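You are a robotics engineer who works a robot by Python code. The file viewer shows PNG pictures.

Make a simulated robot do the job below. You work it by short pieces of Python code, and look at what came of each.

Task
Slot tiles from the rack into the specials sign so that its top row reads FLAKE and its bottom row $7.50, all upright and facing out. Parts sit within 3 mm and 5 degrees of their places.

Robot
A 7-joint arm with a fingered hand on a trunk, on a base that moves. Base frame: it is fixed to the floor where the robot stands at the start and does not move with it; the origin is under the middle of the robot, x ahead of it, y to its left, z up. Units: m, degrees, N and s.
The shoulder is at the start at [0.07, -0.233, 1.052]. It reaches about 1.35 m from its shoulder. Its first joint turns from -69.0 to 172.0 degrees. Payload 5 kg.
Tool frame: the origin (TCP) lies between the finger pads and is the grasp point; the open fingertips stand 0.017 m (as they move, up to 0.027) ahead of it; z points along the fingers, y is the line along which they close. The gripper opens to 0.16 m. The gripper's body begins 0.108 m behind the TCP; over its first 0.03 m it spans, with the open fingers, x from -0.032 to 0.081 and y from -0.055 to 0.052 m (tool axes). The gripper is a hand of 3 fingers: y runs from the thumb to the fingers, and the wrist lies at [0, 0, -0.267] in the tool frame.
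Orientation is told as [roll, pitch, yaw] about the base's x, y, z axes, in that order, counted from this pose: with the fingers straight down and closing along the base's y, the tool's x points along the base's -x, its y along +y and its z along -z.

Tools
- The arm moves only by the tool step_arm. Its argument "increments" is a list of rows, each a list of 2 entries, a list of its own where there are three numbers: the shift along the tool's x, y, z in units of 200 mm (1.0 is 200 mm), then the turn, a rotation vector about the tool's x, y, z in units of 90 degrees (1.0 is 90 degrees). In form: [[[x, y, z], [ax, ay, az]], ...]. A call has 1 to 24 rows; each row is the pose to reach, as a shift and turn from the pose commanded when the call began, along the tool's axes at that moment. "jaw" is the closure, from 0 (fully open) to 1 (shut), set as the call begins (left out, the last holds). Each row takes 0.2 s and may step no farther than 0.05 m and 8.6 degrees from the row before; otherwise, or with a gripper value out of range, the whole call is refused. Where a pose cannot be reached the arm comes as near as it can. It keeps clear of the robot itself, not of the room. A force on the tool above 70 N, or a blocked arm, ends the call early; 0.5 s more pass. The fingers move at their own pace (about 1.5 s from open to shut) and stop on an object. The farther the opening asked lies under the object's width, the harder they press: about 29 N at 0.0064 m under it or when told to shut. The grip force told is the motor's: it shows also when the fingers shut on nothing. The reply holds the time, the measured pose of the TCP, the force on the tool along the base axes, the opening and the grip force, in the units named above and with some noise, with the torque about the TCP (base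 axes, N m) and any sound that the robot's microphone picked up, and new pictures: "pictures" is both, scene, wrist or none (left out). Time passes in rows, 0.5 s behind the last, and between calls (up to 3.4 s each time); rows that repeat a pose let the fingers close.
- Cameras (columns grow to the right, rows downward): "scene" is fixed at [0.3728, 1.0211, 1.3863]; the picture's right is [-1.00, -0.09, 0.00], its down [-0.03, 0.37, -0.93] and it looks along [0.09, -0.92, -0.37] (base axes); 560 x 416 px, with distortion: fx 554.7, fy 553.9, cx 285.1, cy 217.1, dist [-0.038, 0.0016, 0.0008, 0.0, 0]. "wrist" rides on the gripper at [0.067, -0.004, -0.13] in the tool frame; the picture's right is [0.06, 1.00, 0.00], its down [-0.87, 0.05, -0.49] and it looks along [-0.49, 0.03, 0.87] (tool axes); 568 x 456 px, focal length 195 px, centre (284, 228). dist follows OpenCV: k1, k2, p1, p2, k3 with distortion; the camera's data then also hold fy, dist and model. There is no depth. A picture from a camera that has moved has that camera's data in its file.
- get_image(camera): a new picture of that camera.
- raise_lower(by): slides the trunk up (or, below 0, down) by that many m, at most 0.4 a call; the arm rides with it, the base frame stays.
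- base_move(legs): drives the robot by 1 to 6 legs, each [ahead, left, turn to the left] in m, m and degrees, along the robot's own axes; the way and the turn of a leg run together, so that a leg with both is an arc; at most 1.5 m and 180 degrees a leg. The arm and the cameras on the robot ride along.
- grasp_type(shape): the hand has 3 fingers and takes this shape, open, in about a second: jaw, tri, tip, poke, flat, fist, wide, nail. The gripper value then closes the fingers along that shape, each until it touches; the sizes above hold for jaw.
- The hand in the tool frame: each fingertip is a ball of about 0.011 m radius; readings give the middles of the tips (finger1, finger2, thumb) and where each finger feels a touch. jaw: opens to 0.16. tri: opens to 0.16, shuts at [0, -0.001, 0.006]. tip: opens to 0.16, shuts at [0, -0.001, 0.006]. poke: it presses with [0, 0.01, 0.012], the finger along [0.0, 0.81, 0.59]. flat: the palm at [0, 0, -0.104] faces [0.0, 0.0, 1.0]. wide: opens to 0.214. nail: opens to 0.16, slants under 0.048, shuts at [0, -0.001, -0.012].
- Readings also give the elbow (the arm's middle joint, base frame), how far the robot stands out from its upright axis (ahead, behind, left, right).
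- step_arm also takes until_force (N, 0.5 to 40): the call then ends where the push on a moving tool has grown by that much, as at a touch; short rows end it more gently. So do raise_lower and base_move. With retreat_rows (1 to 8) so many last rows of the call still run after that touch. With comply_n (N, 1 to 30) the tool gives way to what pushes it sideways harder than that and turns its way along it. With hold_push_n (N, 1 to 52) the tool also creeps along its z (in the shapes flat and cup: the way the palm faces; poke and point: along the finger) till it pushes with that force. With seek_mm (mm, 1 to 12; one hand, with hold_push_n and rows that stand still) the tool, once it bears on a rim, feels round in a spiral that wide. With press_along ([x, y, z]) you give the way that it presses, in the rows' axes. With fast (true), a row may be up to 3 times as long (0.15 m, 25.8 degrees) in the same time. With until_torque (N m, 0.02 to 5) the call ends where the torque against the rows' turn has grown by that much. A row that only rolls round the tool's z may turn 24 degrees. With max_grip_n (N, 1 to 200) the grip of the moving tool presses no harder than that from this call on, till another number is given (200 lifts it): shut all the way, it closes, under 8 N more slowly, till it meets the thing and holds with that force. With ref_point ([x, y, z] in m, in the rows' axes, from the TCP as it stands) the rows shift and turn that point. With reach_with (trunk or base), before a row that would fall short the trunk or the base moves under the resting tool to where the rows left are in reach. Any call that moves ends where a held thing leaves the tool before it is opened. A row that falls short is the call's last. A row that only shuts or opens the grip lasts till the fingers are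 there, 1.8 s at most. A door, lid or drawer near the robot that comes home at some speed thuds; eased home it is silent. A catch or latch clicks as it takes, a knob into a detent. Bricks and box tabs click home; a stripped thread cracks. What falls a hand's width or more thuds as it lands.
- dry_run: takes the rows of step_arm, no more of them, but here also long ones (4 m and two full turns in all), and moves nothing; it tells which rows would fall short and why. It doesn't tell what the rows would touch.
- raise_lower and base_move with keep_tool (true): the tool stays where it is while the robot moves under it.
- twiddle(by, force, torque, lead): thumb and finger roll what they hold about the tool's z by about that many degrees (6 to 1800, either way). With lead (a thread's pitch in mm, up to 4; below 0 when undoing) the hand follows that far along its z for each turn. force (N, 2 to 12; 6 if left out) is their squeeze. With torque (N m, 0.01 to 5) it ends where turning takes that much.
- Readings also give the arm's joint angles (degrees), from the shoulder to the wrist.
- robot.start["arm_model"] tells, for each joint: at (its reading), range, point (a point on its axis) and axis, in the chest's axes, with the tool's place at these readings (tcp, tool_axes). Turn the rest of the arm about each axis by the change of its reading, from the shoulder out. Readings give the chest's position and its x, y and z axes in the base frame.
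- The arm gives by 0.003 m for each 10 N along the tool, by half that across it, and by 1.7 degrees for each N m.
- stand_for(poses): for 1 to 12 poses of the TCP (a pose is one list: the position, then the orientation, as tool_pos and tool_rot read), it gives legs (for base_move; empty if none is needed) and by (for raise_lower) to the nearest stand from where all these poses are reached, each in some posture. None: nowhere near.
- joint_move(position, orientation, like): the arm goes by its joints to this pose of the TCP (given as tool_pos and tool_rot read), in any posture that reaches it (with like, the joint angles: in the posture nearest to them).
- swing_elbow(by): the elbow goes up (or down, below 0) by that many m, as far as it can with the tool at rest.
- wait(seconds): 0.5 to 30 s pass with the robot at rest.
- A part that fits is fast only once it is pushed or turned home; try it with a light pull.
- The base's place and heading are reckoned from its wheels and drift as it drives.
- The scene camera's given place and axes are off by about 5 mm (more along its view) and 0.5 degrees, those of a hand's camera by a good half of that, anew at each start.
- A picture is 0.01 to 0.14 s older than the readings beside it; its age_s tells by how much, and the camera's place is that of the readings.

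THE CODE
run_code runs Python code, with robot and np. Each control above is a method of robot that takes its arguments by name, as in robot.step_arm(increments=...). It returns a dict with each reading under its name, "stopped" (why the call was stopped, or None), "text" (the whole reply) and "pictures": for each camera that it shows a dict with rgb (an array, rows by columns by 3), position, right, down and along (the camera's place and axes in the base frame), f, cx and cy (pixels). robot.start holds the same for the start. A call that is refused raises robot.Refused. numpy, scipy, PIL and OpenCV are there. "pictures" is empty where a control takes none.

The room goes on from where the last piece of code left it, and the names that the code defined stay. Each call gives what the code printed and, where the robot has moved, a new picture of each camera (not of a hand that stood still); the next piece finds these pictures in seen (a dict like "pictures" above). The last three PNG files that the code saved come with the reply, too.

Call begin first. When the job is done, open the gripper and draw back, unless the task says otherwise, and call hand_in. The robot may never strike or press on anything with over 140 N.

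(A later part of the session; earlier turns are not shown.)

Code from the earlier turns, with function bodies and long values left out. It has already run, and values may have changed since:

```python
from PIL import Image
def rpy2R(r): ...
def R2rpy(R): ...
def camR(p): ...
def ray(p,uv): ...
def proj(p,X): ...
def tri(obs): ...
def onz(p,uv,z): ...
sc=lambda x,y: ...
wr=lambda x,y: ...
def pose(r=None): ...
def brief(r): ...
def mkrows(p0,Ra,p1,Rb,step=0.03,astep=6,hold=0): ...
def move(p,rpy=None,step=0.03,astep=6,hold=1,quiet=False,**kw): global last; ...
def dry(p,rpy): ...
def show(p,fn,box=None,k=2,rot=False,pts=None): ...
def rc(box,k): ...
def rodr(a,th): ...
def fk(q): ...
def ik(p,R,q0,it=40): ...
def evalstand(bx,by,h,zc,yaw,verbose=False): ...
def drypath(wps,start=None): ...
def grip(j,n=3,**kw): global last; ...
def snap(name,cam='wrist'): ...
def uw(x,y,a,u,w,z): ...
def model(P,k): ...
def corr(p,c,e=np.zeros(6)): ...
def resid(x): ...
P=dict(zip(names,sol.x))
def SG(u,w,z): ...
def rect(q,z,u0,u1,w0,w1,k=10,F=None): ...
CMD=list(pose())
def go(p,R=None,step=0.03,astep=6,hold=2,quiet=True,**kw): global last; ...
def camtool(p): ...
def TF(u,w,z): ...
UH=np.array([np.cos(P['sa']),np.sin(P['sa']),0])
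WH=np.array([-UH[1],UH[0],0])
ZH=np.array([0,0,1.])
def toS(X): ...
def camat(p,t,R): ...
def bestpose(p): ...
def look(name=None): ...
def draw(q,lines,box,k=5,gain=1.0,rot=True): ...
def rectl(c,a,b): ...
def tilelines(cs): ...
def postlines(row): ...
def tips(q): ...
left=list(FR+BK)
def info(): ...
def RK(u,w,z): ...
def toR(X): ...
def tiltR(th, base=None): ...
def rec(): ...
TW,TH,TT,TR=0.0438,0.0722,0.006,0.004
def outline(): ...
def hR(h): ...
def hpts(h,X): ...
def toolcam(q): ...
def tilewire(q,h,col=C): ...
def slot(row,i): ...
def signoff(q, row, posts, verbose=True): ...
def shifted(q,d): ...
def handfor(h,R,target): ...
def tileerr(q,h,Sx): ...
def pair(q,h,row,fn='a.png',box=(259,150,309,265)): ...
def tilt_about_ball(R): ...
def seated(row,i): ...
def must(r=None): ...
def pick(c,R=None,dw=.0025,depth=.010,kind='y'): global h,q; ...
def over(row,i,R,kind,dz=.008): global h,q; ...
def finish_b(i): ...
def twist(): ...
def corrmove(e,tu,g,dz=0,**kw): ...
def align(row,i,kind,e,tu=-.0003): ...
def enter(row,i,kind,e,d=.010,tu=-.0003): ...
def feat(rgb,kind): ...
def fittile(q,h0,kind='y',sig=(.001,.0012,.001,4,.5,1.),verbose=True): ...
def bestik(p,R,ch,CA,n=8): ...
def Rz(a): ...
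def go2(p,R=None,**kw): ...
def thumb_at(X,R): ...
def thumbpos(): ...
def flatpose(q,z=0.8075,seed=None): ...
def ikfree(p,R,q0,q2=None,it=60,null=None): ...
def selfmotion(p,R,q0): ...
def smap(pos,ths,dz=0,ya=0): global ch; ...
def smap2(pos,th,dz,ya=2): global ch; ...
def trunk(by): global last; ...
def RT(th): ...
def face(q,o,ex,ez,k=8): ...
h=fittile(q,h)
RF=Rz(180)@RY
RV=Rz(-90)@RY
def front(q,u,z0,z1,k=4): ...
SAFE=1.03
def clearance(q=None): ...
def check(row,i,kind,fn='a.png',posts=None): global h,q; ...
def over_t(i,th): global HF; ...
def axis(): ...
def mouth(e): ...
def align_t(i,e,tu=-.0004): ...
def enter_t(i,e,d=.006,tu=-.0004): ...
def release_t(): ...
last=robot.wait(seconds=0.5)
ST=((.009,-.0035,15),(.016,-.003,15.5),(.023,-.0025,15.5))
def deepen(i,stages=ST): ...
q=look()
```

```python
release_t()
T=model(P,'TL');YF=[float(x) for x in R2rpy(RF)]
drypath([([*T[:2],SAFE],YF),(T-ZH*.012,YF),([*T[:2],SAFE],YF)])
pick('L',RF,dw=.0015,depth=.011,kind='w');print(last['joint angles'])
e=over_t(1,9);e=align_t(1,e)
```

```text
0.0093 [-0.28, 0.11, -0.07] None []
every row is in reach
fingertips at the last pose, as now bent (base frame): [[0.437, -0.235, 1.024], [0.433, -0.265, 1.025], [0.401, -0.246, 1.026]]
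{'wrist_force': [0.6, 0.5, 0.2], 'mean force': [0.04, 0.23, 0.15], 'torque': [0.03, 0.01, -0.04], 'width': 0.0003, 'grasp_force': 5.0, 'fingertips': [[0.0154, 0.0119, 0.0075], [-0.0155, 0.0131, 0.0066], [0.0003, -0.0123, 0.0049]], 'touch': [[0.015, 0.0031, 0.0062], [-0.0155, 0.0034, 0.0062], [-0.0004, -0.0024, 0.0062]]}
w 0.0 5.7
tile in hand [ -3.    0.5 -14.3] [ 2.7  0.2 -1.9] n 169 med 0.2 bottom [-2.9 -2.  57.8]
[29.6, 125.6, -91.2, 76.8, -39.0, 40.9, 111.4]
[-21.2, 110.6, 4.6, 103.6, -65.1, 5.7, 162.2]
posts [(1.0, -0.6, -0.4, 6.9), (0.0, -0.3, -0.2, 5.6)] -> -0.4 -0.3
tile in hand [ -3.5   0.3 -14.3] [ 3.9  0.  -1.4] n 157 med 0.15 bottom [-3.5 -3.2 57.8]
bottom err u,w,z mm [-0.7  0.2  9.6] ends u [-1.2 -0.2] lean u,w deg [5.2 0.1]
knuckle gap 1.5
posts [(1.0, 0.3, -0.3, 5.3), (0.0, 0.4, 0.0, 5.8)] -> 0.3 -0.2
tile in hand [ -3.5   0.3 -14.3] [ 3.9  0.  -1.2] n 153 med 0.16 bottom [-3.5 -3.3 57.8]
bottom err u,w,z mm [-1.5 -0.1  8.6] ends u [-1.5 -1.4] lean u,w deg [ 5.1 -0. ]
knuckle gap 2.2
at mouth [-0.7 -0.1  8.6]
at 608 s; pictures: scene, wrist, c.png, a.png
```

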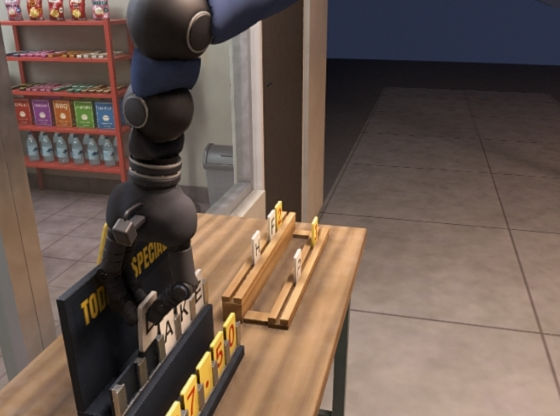

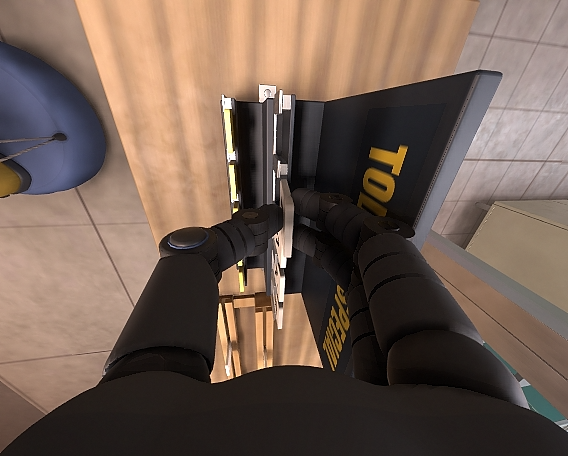

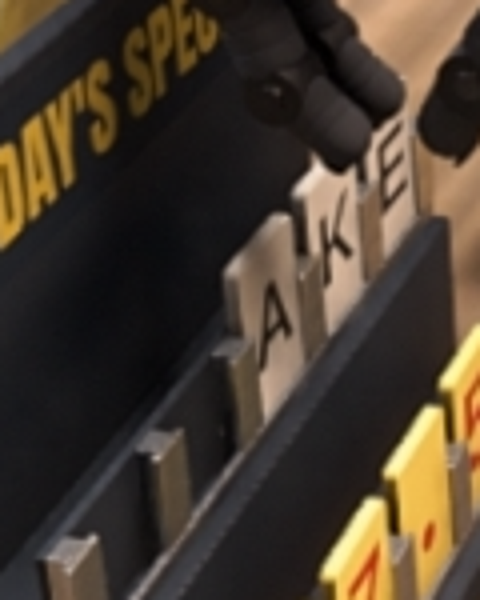

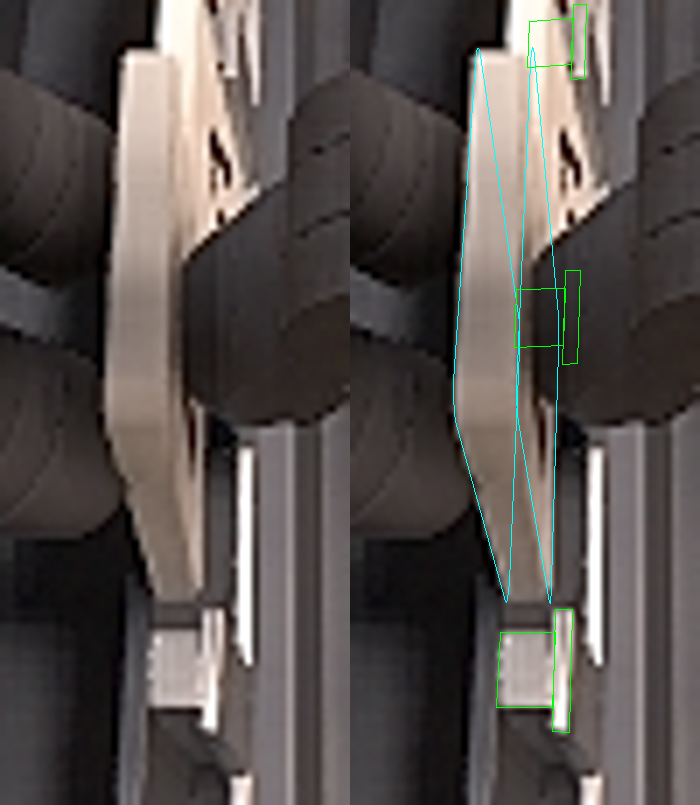

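```python
def moretilt(a):
    b=CMD[0]+CMD[1]@hpts(h,[0,0,TH])[0];R=tiltR(a,CMD[1]);go(handfor(h,R,b-UH*.0004),R,astep=1,hold=3);must()
moretilt(2.5);e=check('t',1,'w');e=align_t(1,e);e=enter_t(1,e)
```

```text
posts [(1.0, -0.2, -1.2, 6.2), (0.0, 0.3, -0.8, 5.5)] -> 0.0 -1.0
tile in hand [ -3.7   0.3 -14.4] [ 3.8  0.1 -1.4] n 150 med 0.12 bottom [-3.7 -3.2 57.7]
bottom err u,w,z mm [-1.6  0.5  8.8] ends u [-1.6 -1.5] lean u,w deg [7.6 0.2]
knuckle gap 7.0
posts [(1.0, 0.5, -0.8, 6.3), (0.0, 0.4, -0.6, 5.7)] -> 0.4 -0.7
tile in hand [ -3.1   0.3 -14.4] [ 2.6  0.3 -2.9] n 159 med 0.13 bottom [-2.9 -2.  57.7]
bottom err u,w,z mm [-0.7  0.5  8. ] ends u [-1.4 -0. ] lean u,w deg [8.8 0.3]
knuckle gap 7.4
posts [(1.0, -0.1, -1.0, 6.0), (0.0, 0.3, -0.8, 5.8)] -> 0.0 -0.9
tile in hand [ -3.1   0.3 -14.4] [ 2.7  0.3 -2.8] n 153 med 0.11 bottom [-2.9 -2.1 57.7]
bottom err u,w,z mm [-0.8 -0.1  8.2] ends u [-0.9 -0.7] lean u,w deg [ 8.8 -0.1]
knuckle gap 7.5
posts [(1.0, -0.3, -0.9, 6.3), (0.0, -0.1, -0.7, 6.2)] -> -0.2 -0.8
tile in hand [ -3.1   0.3 -14.3] [ 2.6  0.2 -2.7] n 156 med 0.1 bottom [-2.9 -2.1 57.9]
bottom err u,w,z mm [-1.5  0.3  7.1] ends u [-1.6 -1.4] lean u,w deg [ 9.  -0.1]
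knuckle gap 8.4
at mouth [-0.4  0.3  7.1]
t 614.5 pos [0.6128, 0.435, 0.9903] rot [11.6, 0.3, -100.3] F [-0.2, -0.1, 0.3] T [-0.06, -0.02, 0.01] w 0.0 g 5.2 stop None
[0.32, -0.01, -0.02] [[0.0153, 0.0039, 0.0054], [-0.0153, 0.0042, 0.0058], [0.0001, -0.0035, 0.0057]]
posts [(1.0, -0.4, -0.3, 6.0), (0.0, 0.0, -0.1, 5.5)] -> -0.2 -0.2
tile in hand [ -3.8   0.6 -14.3] [ 2.5 -0.  -1.9] n 150 med 0.2 bottom [-3.8 -1.6 57.9]
bottom err u,w,z mm [ 0.6 -1.2 -6. ] ends u [0.9 0.4] lean u,w deg [ 9.1 -0.3]
knuckle gap 6.6
at 615 s; pictures: scene, wrist, a.png, b.png
```

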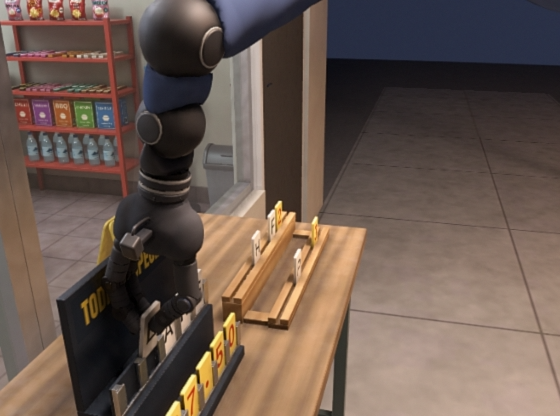

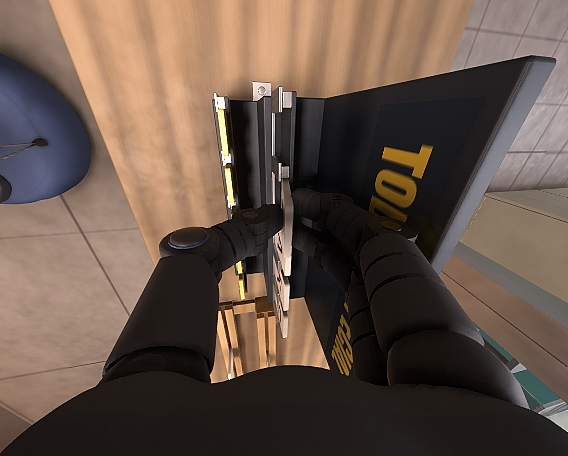

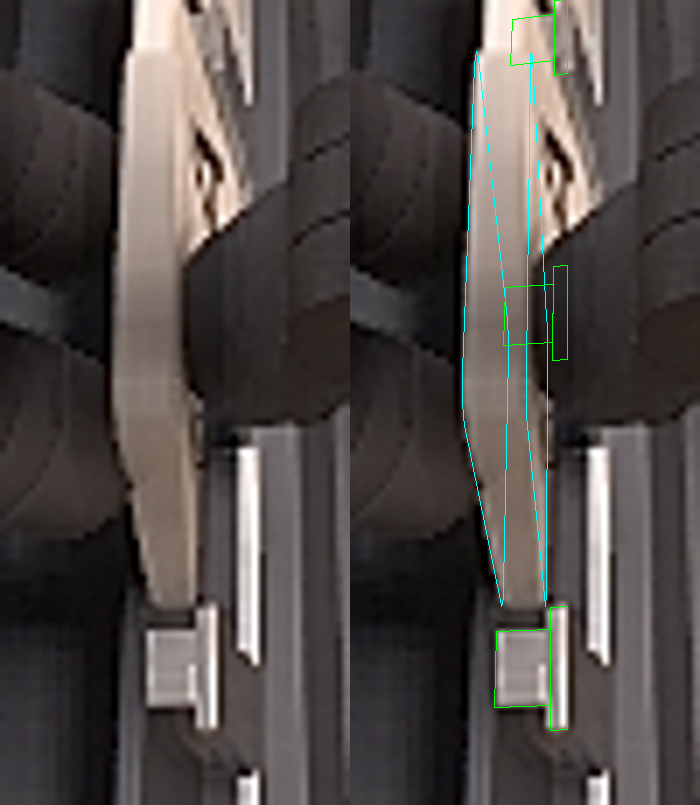

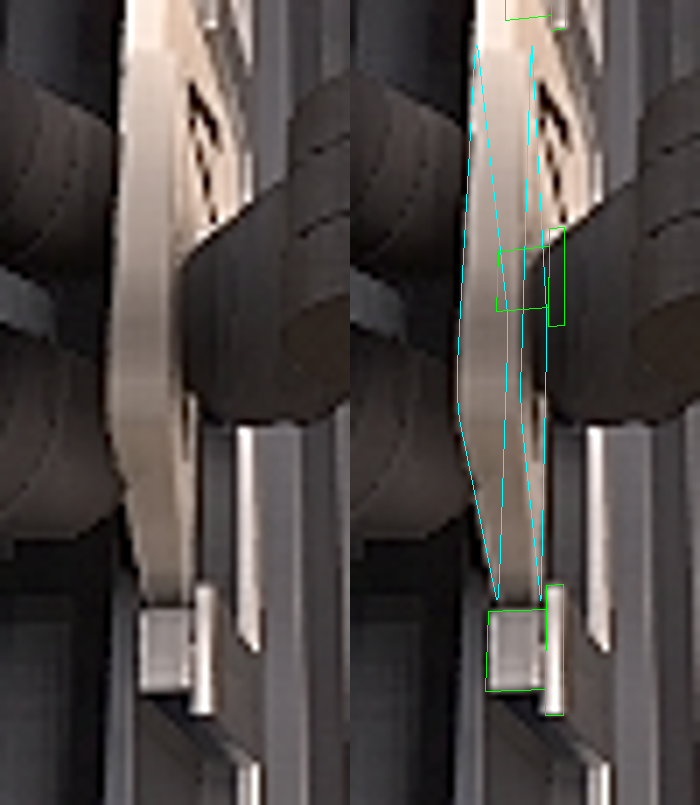

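```python
deepen(1,ST);release_t()
pick('F',RF,dw=.001,depth=.011,kind='w');print(last['joint angles'])
th=float(np.clip(8.5+0.6*h[3],8.5,11.5));R=tiltR(th,RF)
drypath([(handfor(h,R,SG(-.03,-.2,.968)),R2rpy(R)),(handfor(h,R,slot('t',0)+ZH*.028-UH*.02),R2rpy(R)),(handfor(h,R,slot('t',0)),R2rpy(Rz(-3)@R)),(SG(-.003,.112,.978),R2rpy(tiltR(15.5,Rz(-3)@RF)))])
```

```text
0.009 [-0.68, 0.24, 0.13] [0.04, 0.04, 0.04] 0.0
0.016 [-0.82, 0.19, -0.11] [0.02, 0.02, 0.02] 0.0
0.023 [-0.95, -0.42, -0.1] [0.0, 0.02, 0.05] 0.0
0.0116 [-0.05, 0.1, -0.09] None []
{'wrist_force': [-0.7, -0.7, -0.2], 'mean force': [0.01, 0.1, 0.21], 'torque': [0.05, -0.01, -0.04], 'width': 0.002, 'grasp_force': 5.0, 'fingertips': [[0.0151, 0.0125, 0.0076], [-0.0152, 0.0131, 0.0065], [0.0, -0.0121, 0.0041]], 'touch': [[0.0151, 0.0038, 0.0057], [-0.0152, 0.0039, 0.0047], [-0.0006, -0.0017, 0.0051]]}
w 0.0018 5.1
tile in hand [ -1.5   1.6 -12.4] [ 2.  -0.3 -3. ] n 165 med 0.23 bottom [-1.8 -0.3 59.8]
[23.4, 120.5, -73.9, 76.2, -48.9, 37.1, 115.4]
every row is in reach
fingertips at the last pose, as now bent (base frame): [[0.643, 0.498, 0.975], [0.639, 0.468, 0.976], [0.617, 0.488, 0.97]]
at 642 s; pictures: scene, wrist, c.png
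```

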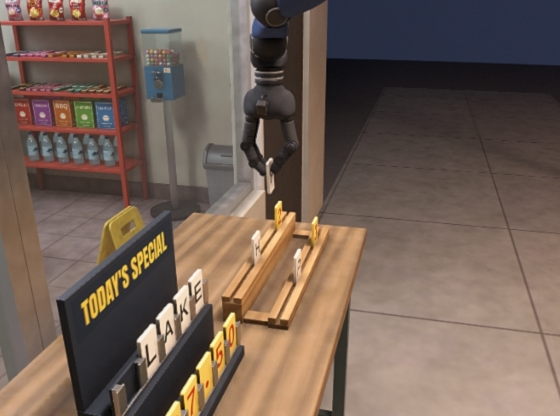

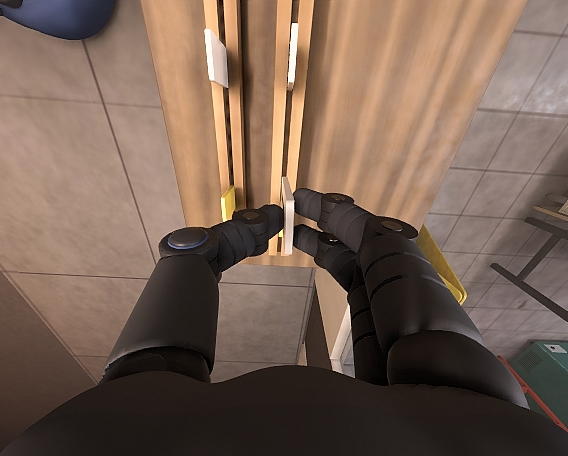

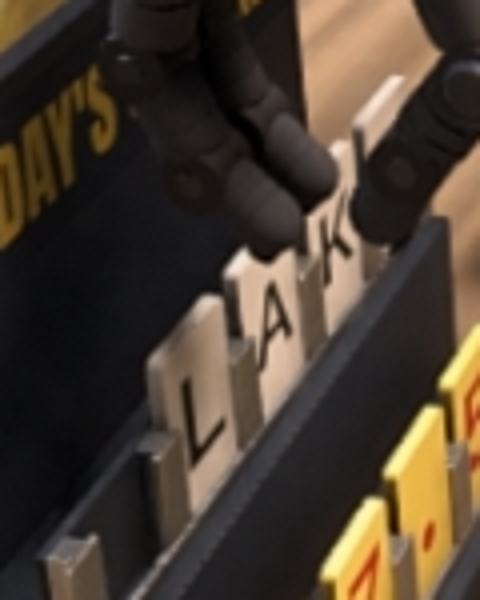

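```python
e=over_t(0,10);e=align_t(0,e);print(last['joint angles'])
```

```text
[-31.1, 114.0, 13.6, 103.2, -63.7, 5.6, 166.6]
posts [(0.0, 0.2, -0.8, 5.0)] -> 0.2 -0.8
tile in hand [ -1.3   0.9 -12.8] [ 3.9  0.1 -3.2] n 154 med 0.2 bottom [-1.2 -2.7 59.3]
bottom err u,w,z mm [-1.4  1.4 10.2] ends u [-2.7 -0.2] lean u,w deg [6.1 0.2]
knuckle gap 4.9
posts [(0.0, 0.1, -0.1, 5.1)] -> 0.1 -0.1
tile in hand [ -1.2   1.  -12.6] [ 3.9 -0.  -3.4] n 148 med 0.16 bottom [-1.3 -2.7 59.5]
bottom err u,w,z mm [-2.9 -0.2  7.5] ends u [-3.1 -2.6] lean u,w deg [ 6.1 -0.3]
knuckle gap 6.4
posts [(0.0, 0.8, 0.1, 5.6)] -> 0.8 0.1
tile in hand [ -1.2   0.8 -12.8] [ 3.9  0.1 -2.9] n 154 med 0.22 bottom [-1.2 -2.8 59.3]
bottom err u,w,z mm [-1.4 -0.1  8. ] ends u [-1.2 -1.5] lean u,w deg [ 6.1 -0.2]
knuckle gap 4.7
at mouth [-0.5 -0.2  8. ]
[-31.8, 114.2, 14.0, 103.0, -63.9, 5.4, 169.9]
at 656 s; pictures: scene, wrist, a.png
```

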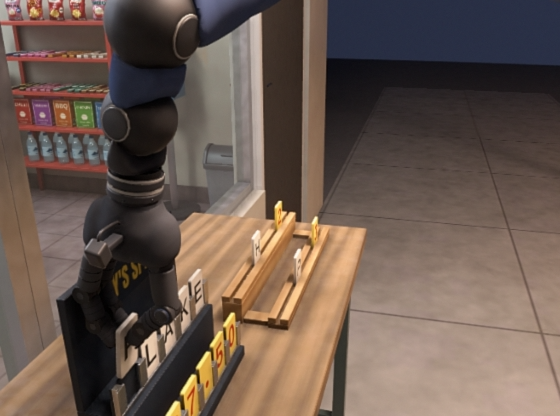

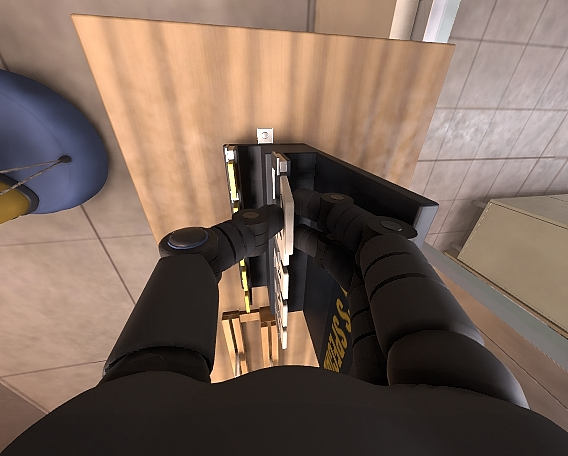

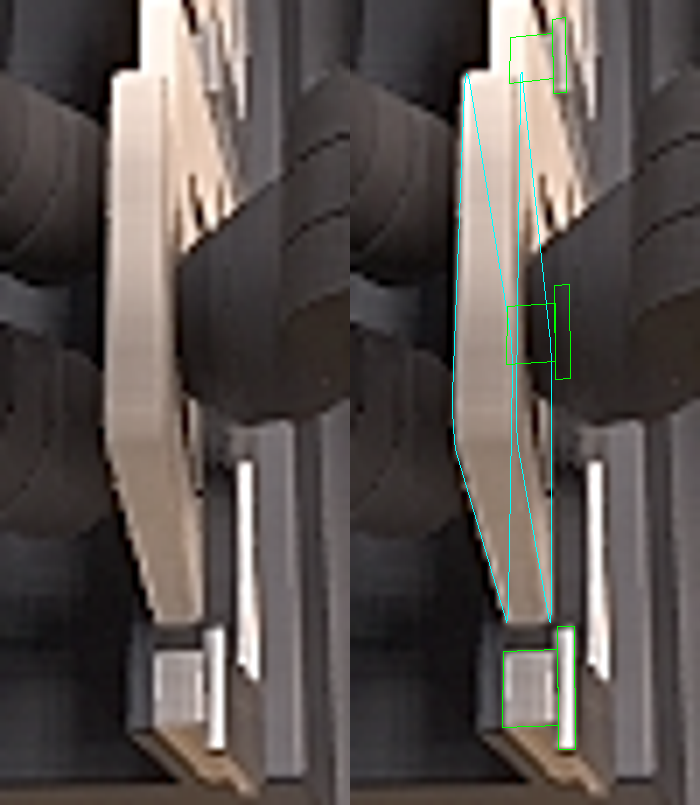

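```python
moretilt(1.0);e=check('t',0,'w');e=align_t(0,e);e=enter_t(0,e);print(last['joint angles'])
```

```text
posts [(0.0, -0.1, -1.2, 5.3)] -> -0.1 -1.2
tile in hand [ -1.2   0.9 -12.7] [ 3.9  0.  -3.1] n 145 med 0.22 bottom [-1.3 -2.7 59.4]
bottom err u,w,z mm [-1.3  0.2  7.7] ends u [-1.3 -1.4] lean u,w deg [ 7.1 -0.5]
knuckle gap 6.8
posts [(0.0, 0.0, -1.1, 5.3)] -> 0.0 -1.1
tile in hand [ -1.1   1.1 -12.6] [ 3.3  0.  -2.7] n 153 med 0.16 bottom [-1.2 -2.  59.5]
bottom err u,w,z mm [-0.6  0.1  7.9] ends u [-0.4 -0.8] lean u,w deg [ 7.7 -0.5]
knuckle gap 6.8
posts [(0.0, 0.7, -0.7, 4.4)] -> 0.7 -0.7
tile in hand [ -1.1   1.1 -12.5] [ 3.2 -0.  -2.8] n 151 med 0.19 bottom [-1.2 -1.9 59.6]
bottom err u,w,z mm [-2.3  0.6  7.9] ends u [-2.3 -2.3] lean u,w deg [ 7.7 -0.5]
knuckle gap 8.4
posts [(0.0, 0.7, -0.1, 4.3)] -> 0.7 -0.1
tile in hand [ -1.2   1.1 -12.6] [ 3.2  0.  -2.6] n 153 med 0.16 bottom [-1.2 -2.  59.5]
bottom err u,w,z mm [-1.2 -0.7  7.9] ends u [-1.2 -1.3] lean u,w deg [ 7.7 -0.4]
knuckle gap 7.2
at mouth [-0.2 -0.7  7.9]
t 662.0 pos [0.6215, 0.4875, 0.9932] rot [10.9, 0.0, -100.5] F [0.3, 0.0, -0.5] T [-0.02, 0.04, 0.02] w 0.0015 g 4.9 stop None
[-0.34, 0.37, -0.26] [[0.0148, 0.0033, 0.0052], [-0.0158, 0.0046, 0.0059], [-0.0001, -0.0026, 0.0057]]
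posts [(0.0, 0.5, -0.6, 3.8)] -> 0.5 -0.6
tile in hand [ -1.9   1.1 -12.5] [ 3.4 -0.4 -1.9] n 145 med 0.15 bottom [-2.3 -2.1 59.6]
bottom err u,w,z mm [ 1.1 -1.5 -6.1] ends u [1.4 0.8] lean u,w deg [ 7.5 -0.8]
knuckle gap 4.8
[-33.1, 114.0, 13.9, 103.5, -62.6, 3.6, 170.0]
at 662 s; pictures: scene, wrist, a.png, b.png
```

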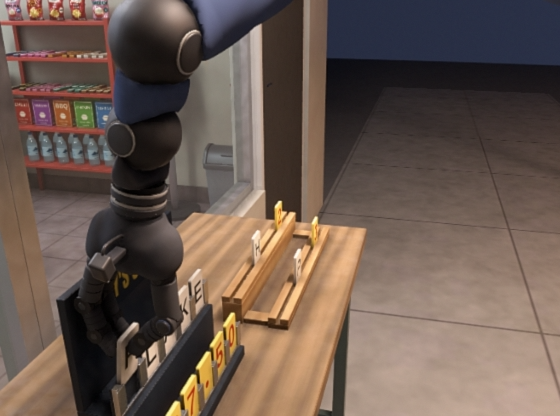

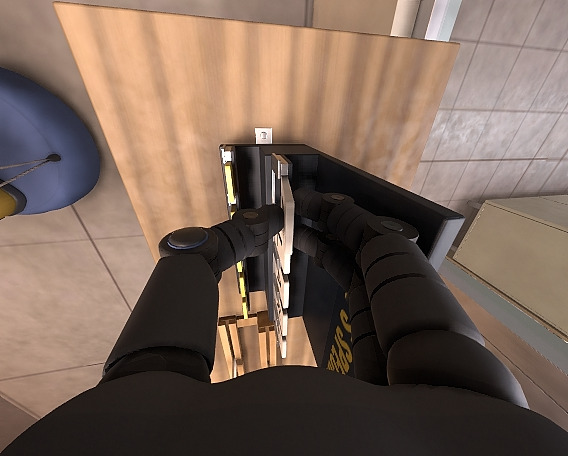

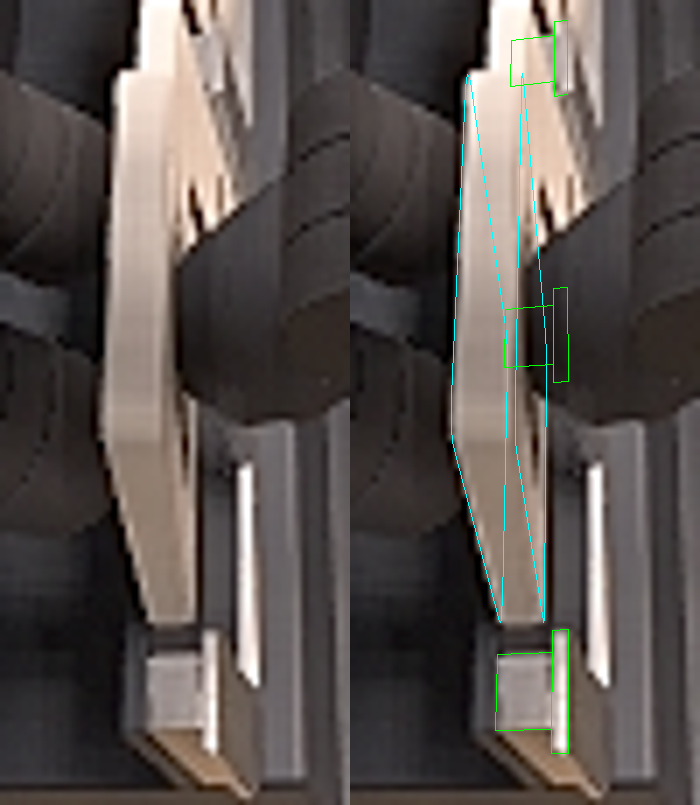

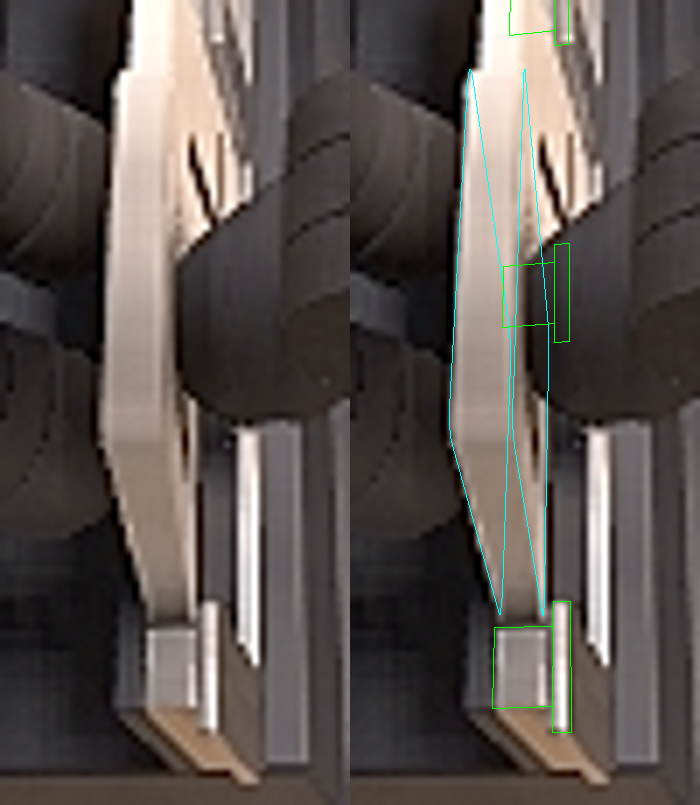

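```python
deepen(0,ST);release_t()
go(SG(-.14,0,1.04),RF);must()
go(SG(-.14,0,1.04),Rz(89)@RF,astep=7);must()
go(SG(-.14,0,1.0),tiltR(25,RV),jaw=0.0,max_grip_n=200);must()
go(SG(-.12,0,.965),tiltR(40,RV),step=.015,hold=3);must();qa=look('end1')
go(SG(-.13,0,1.02),tiltR(25,RV),step=.015,hold=3);must();qb=look('end2')
Image.fromarray(np.vstack([front(qa,-.003,.885,.985),front(qa,P['ub']-.003,.81,.91)])).save('a.png')
show(qb,'b.png',box=(154,130,414,330),k=4,rot=True)
```

```text
0.009 [-0.61, 0.38, 0.07] [0.05, 0.06, 0.04] 0.0019
0.016 [-0.92, 0.55, -0.18] [0.0, 0.07, 0.01] 0.0019
0.023 [-0.94, 0.21, 0.01] [0.02, 0.02, 0.01] 0.0019
0.0094 [-0.16, 0.18, -0.09] None []
at 684 s; pictures: scene, wrist, c.png, a.png, b.png
```

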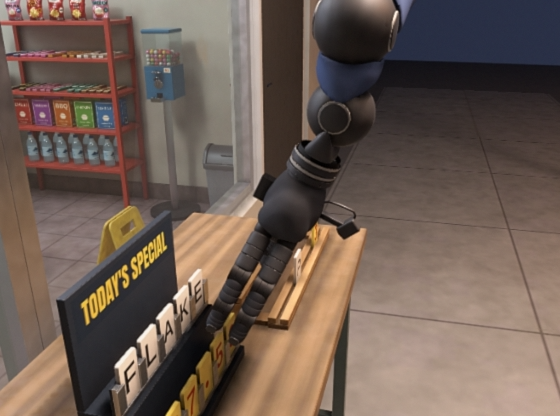

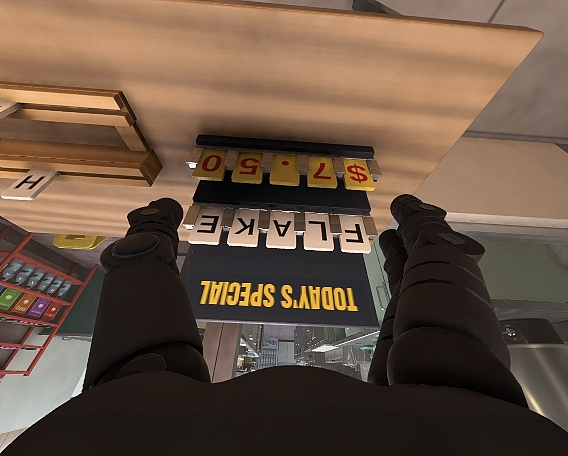

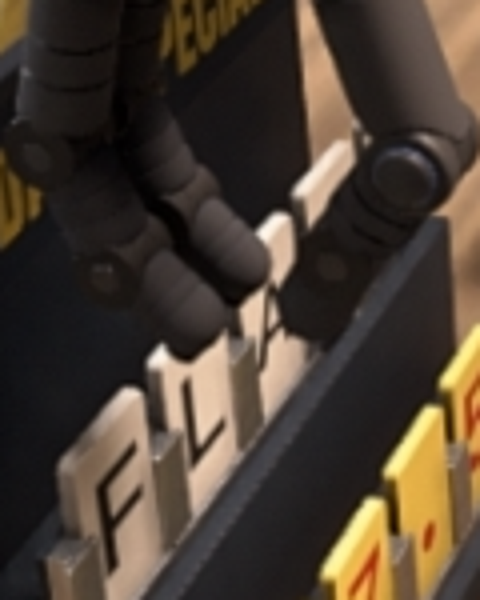

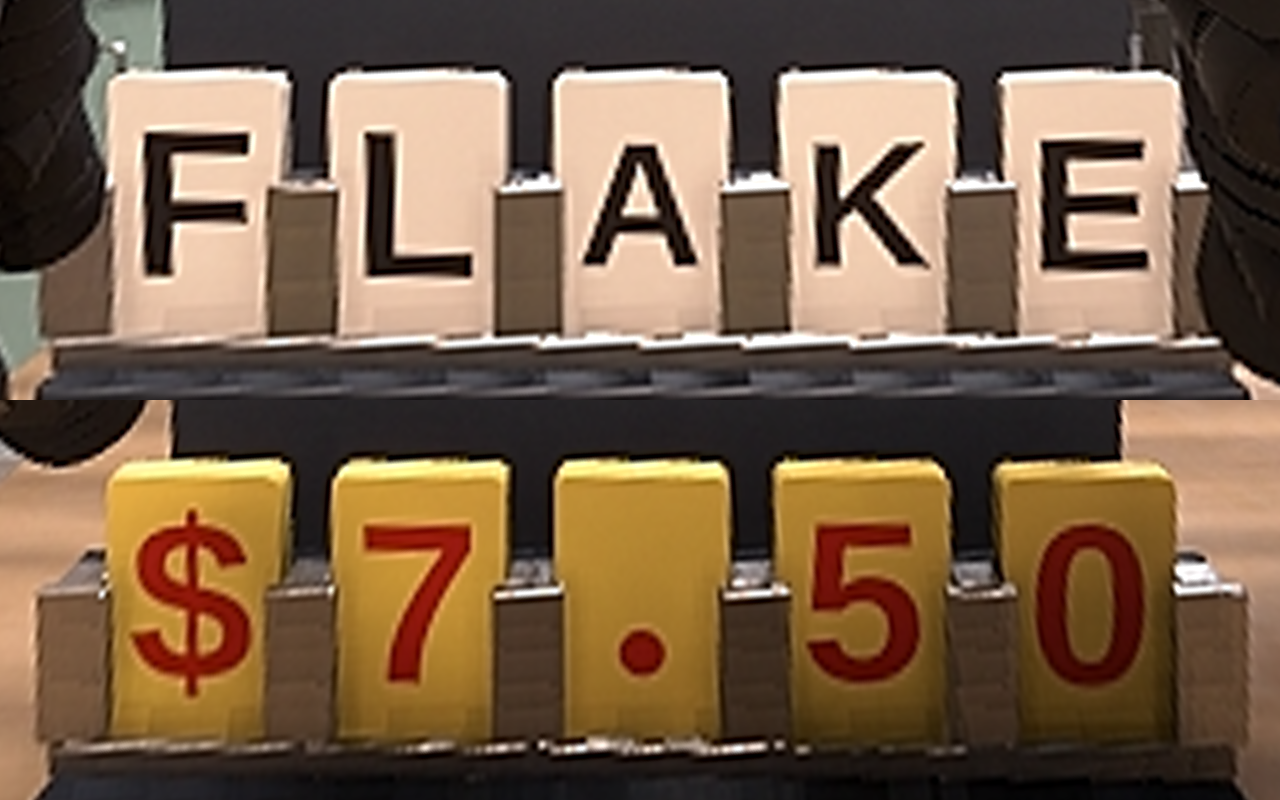

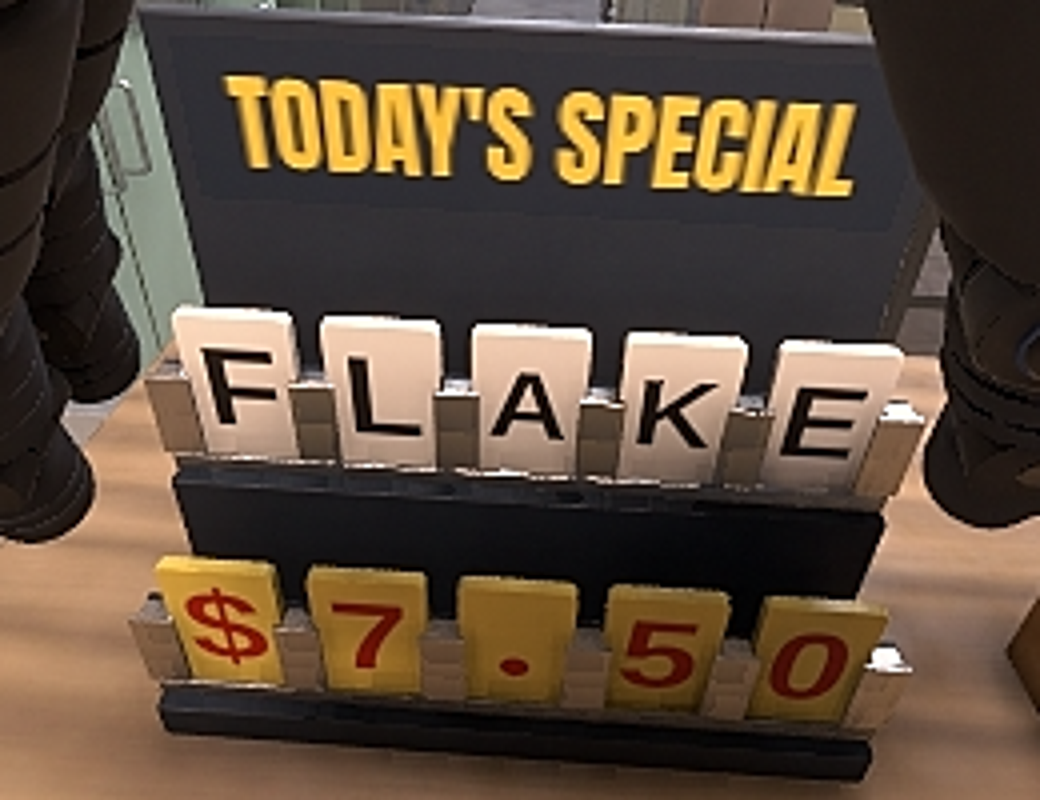

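```python
go(SG(-.17,-.1,1.06),tiltR(10,RV));must()
go(RK(-.05,0.0,1.05),tiltR(10,RV),hold=3);must();q=look('rack')
draw(q,tilelines(left),(134,130,434,280),3.5).save('a.png');print(left)
go(RK(-.16,0.1,1.15),RV,hold=3,quiet=False)
last=robot.wait(seconds=2);print(last['width'],last.get('touch'))
```

```text
['P', '3', 'H', '2']
t 691.0 pos [0.302, 0.054, 1.1481] rot [0.3, -0.2, -7.8] F [-0.5, 0.1, -0.4] T [0.02, 0.01, -0.01] w 0.1596 g 0.1 stop None
0.1596 None
at 693 s; pictures: scene, wrist, a.png
```

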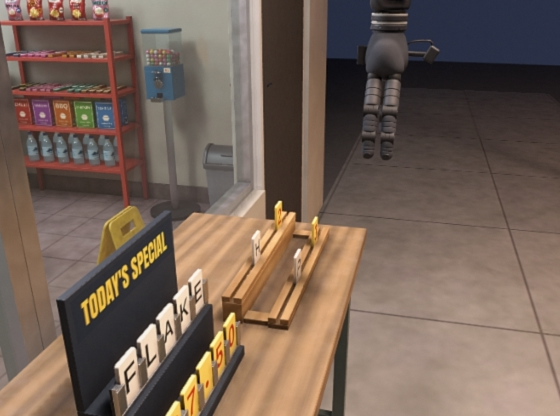

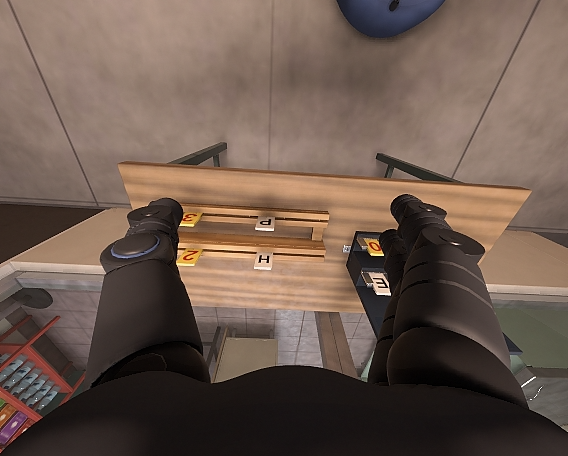

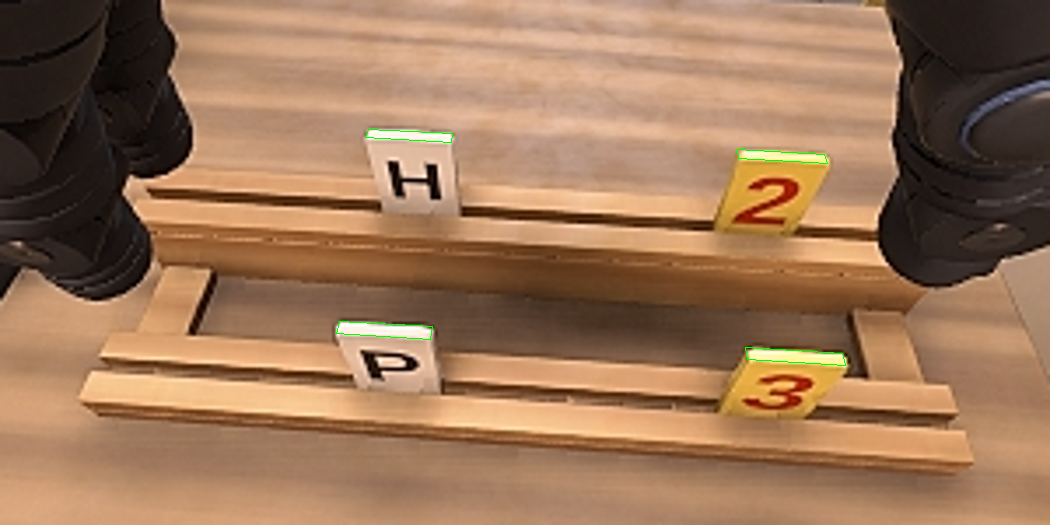

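Request:
hand_in()

```text
Handed in.
```

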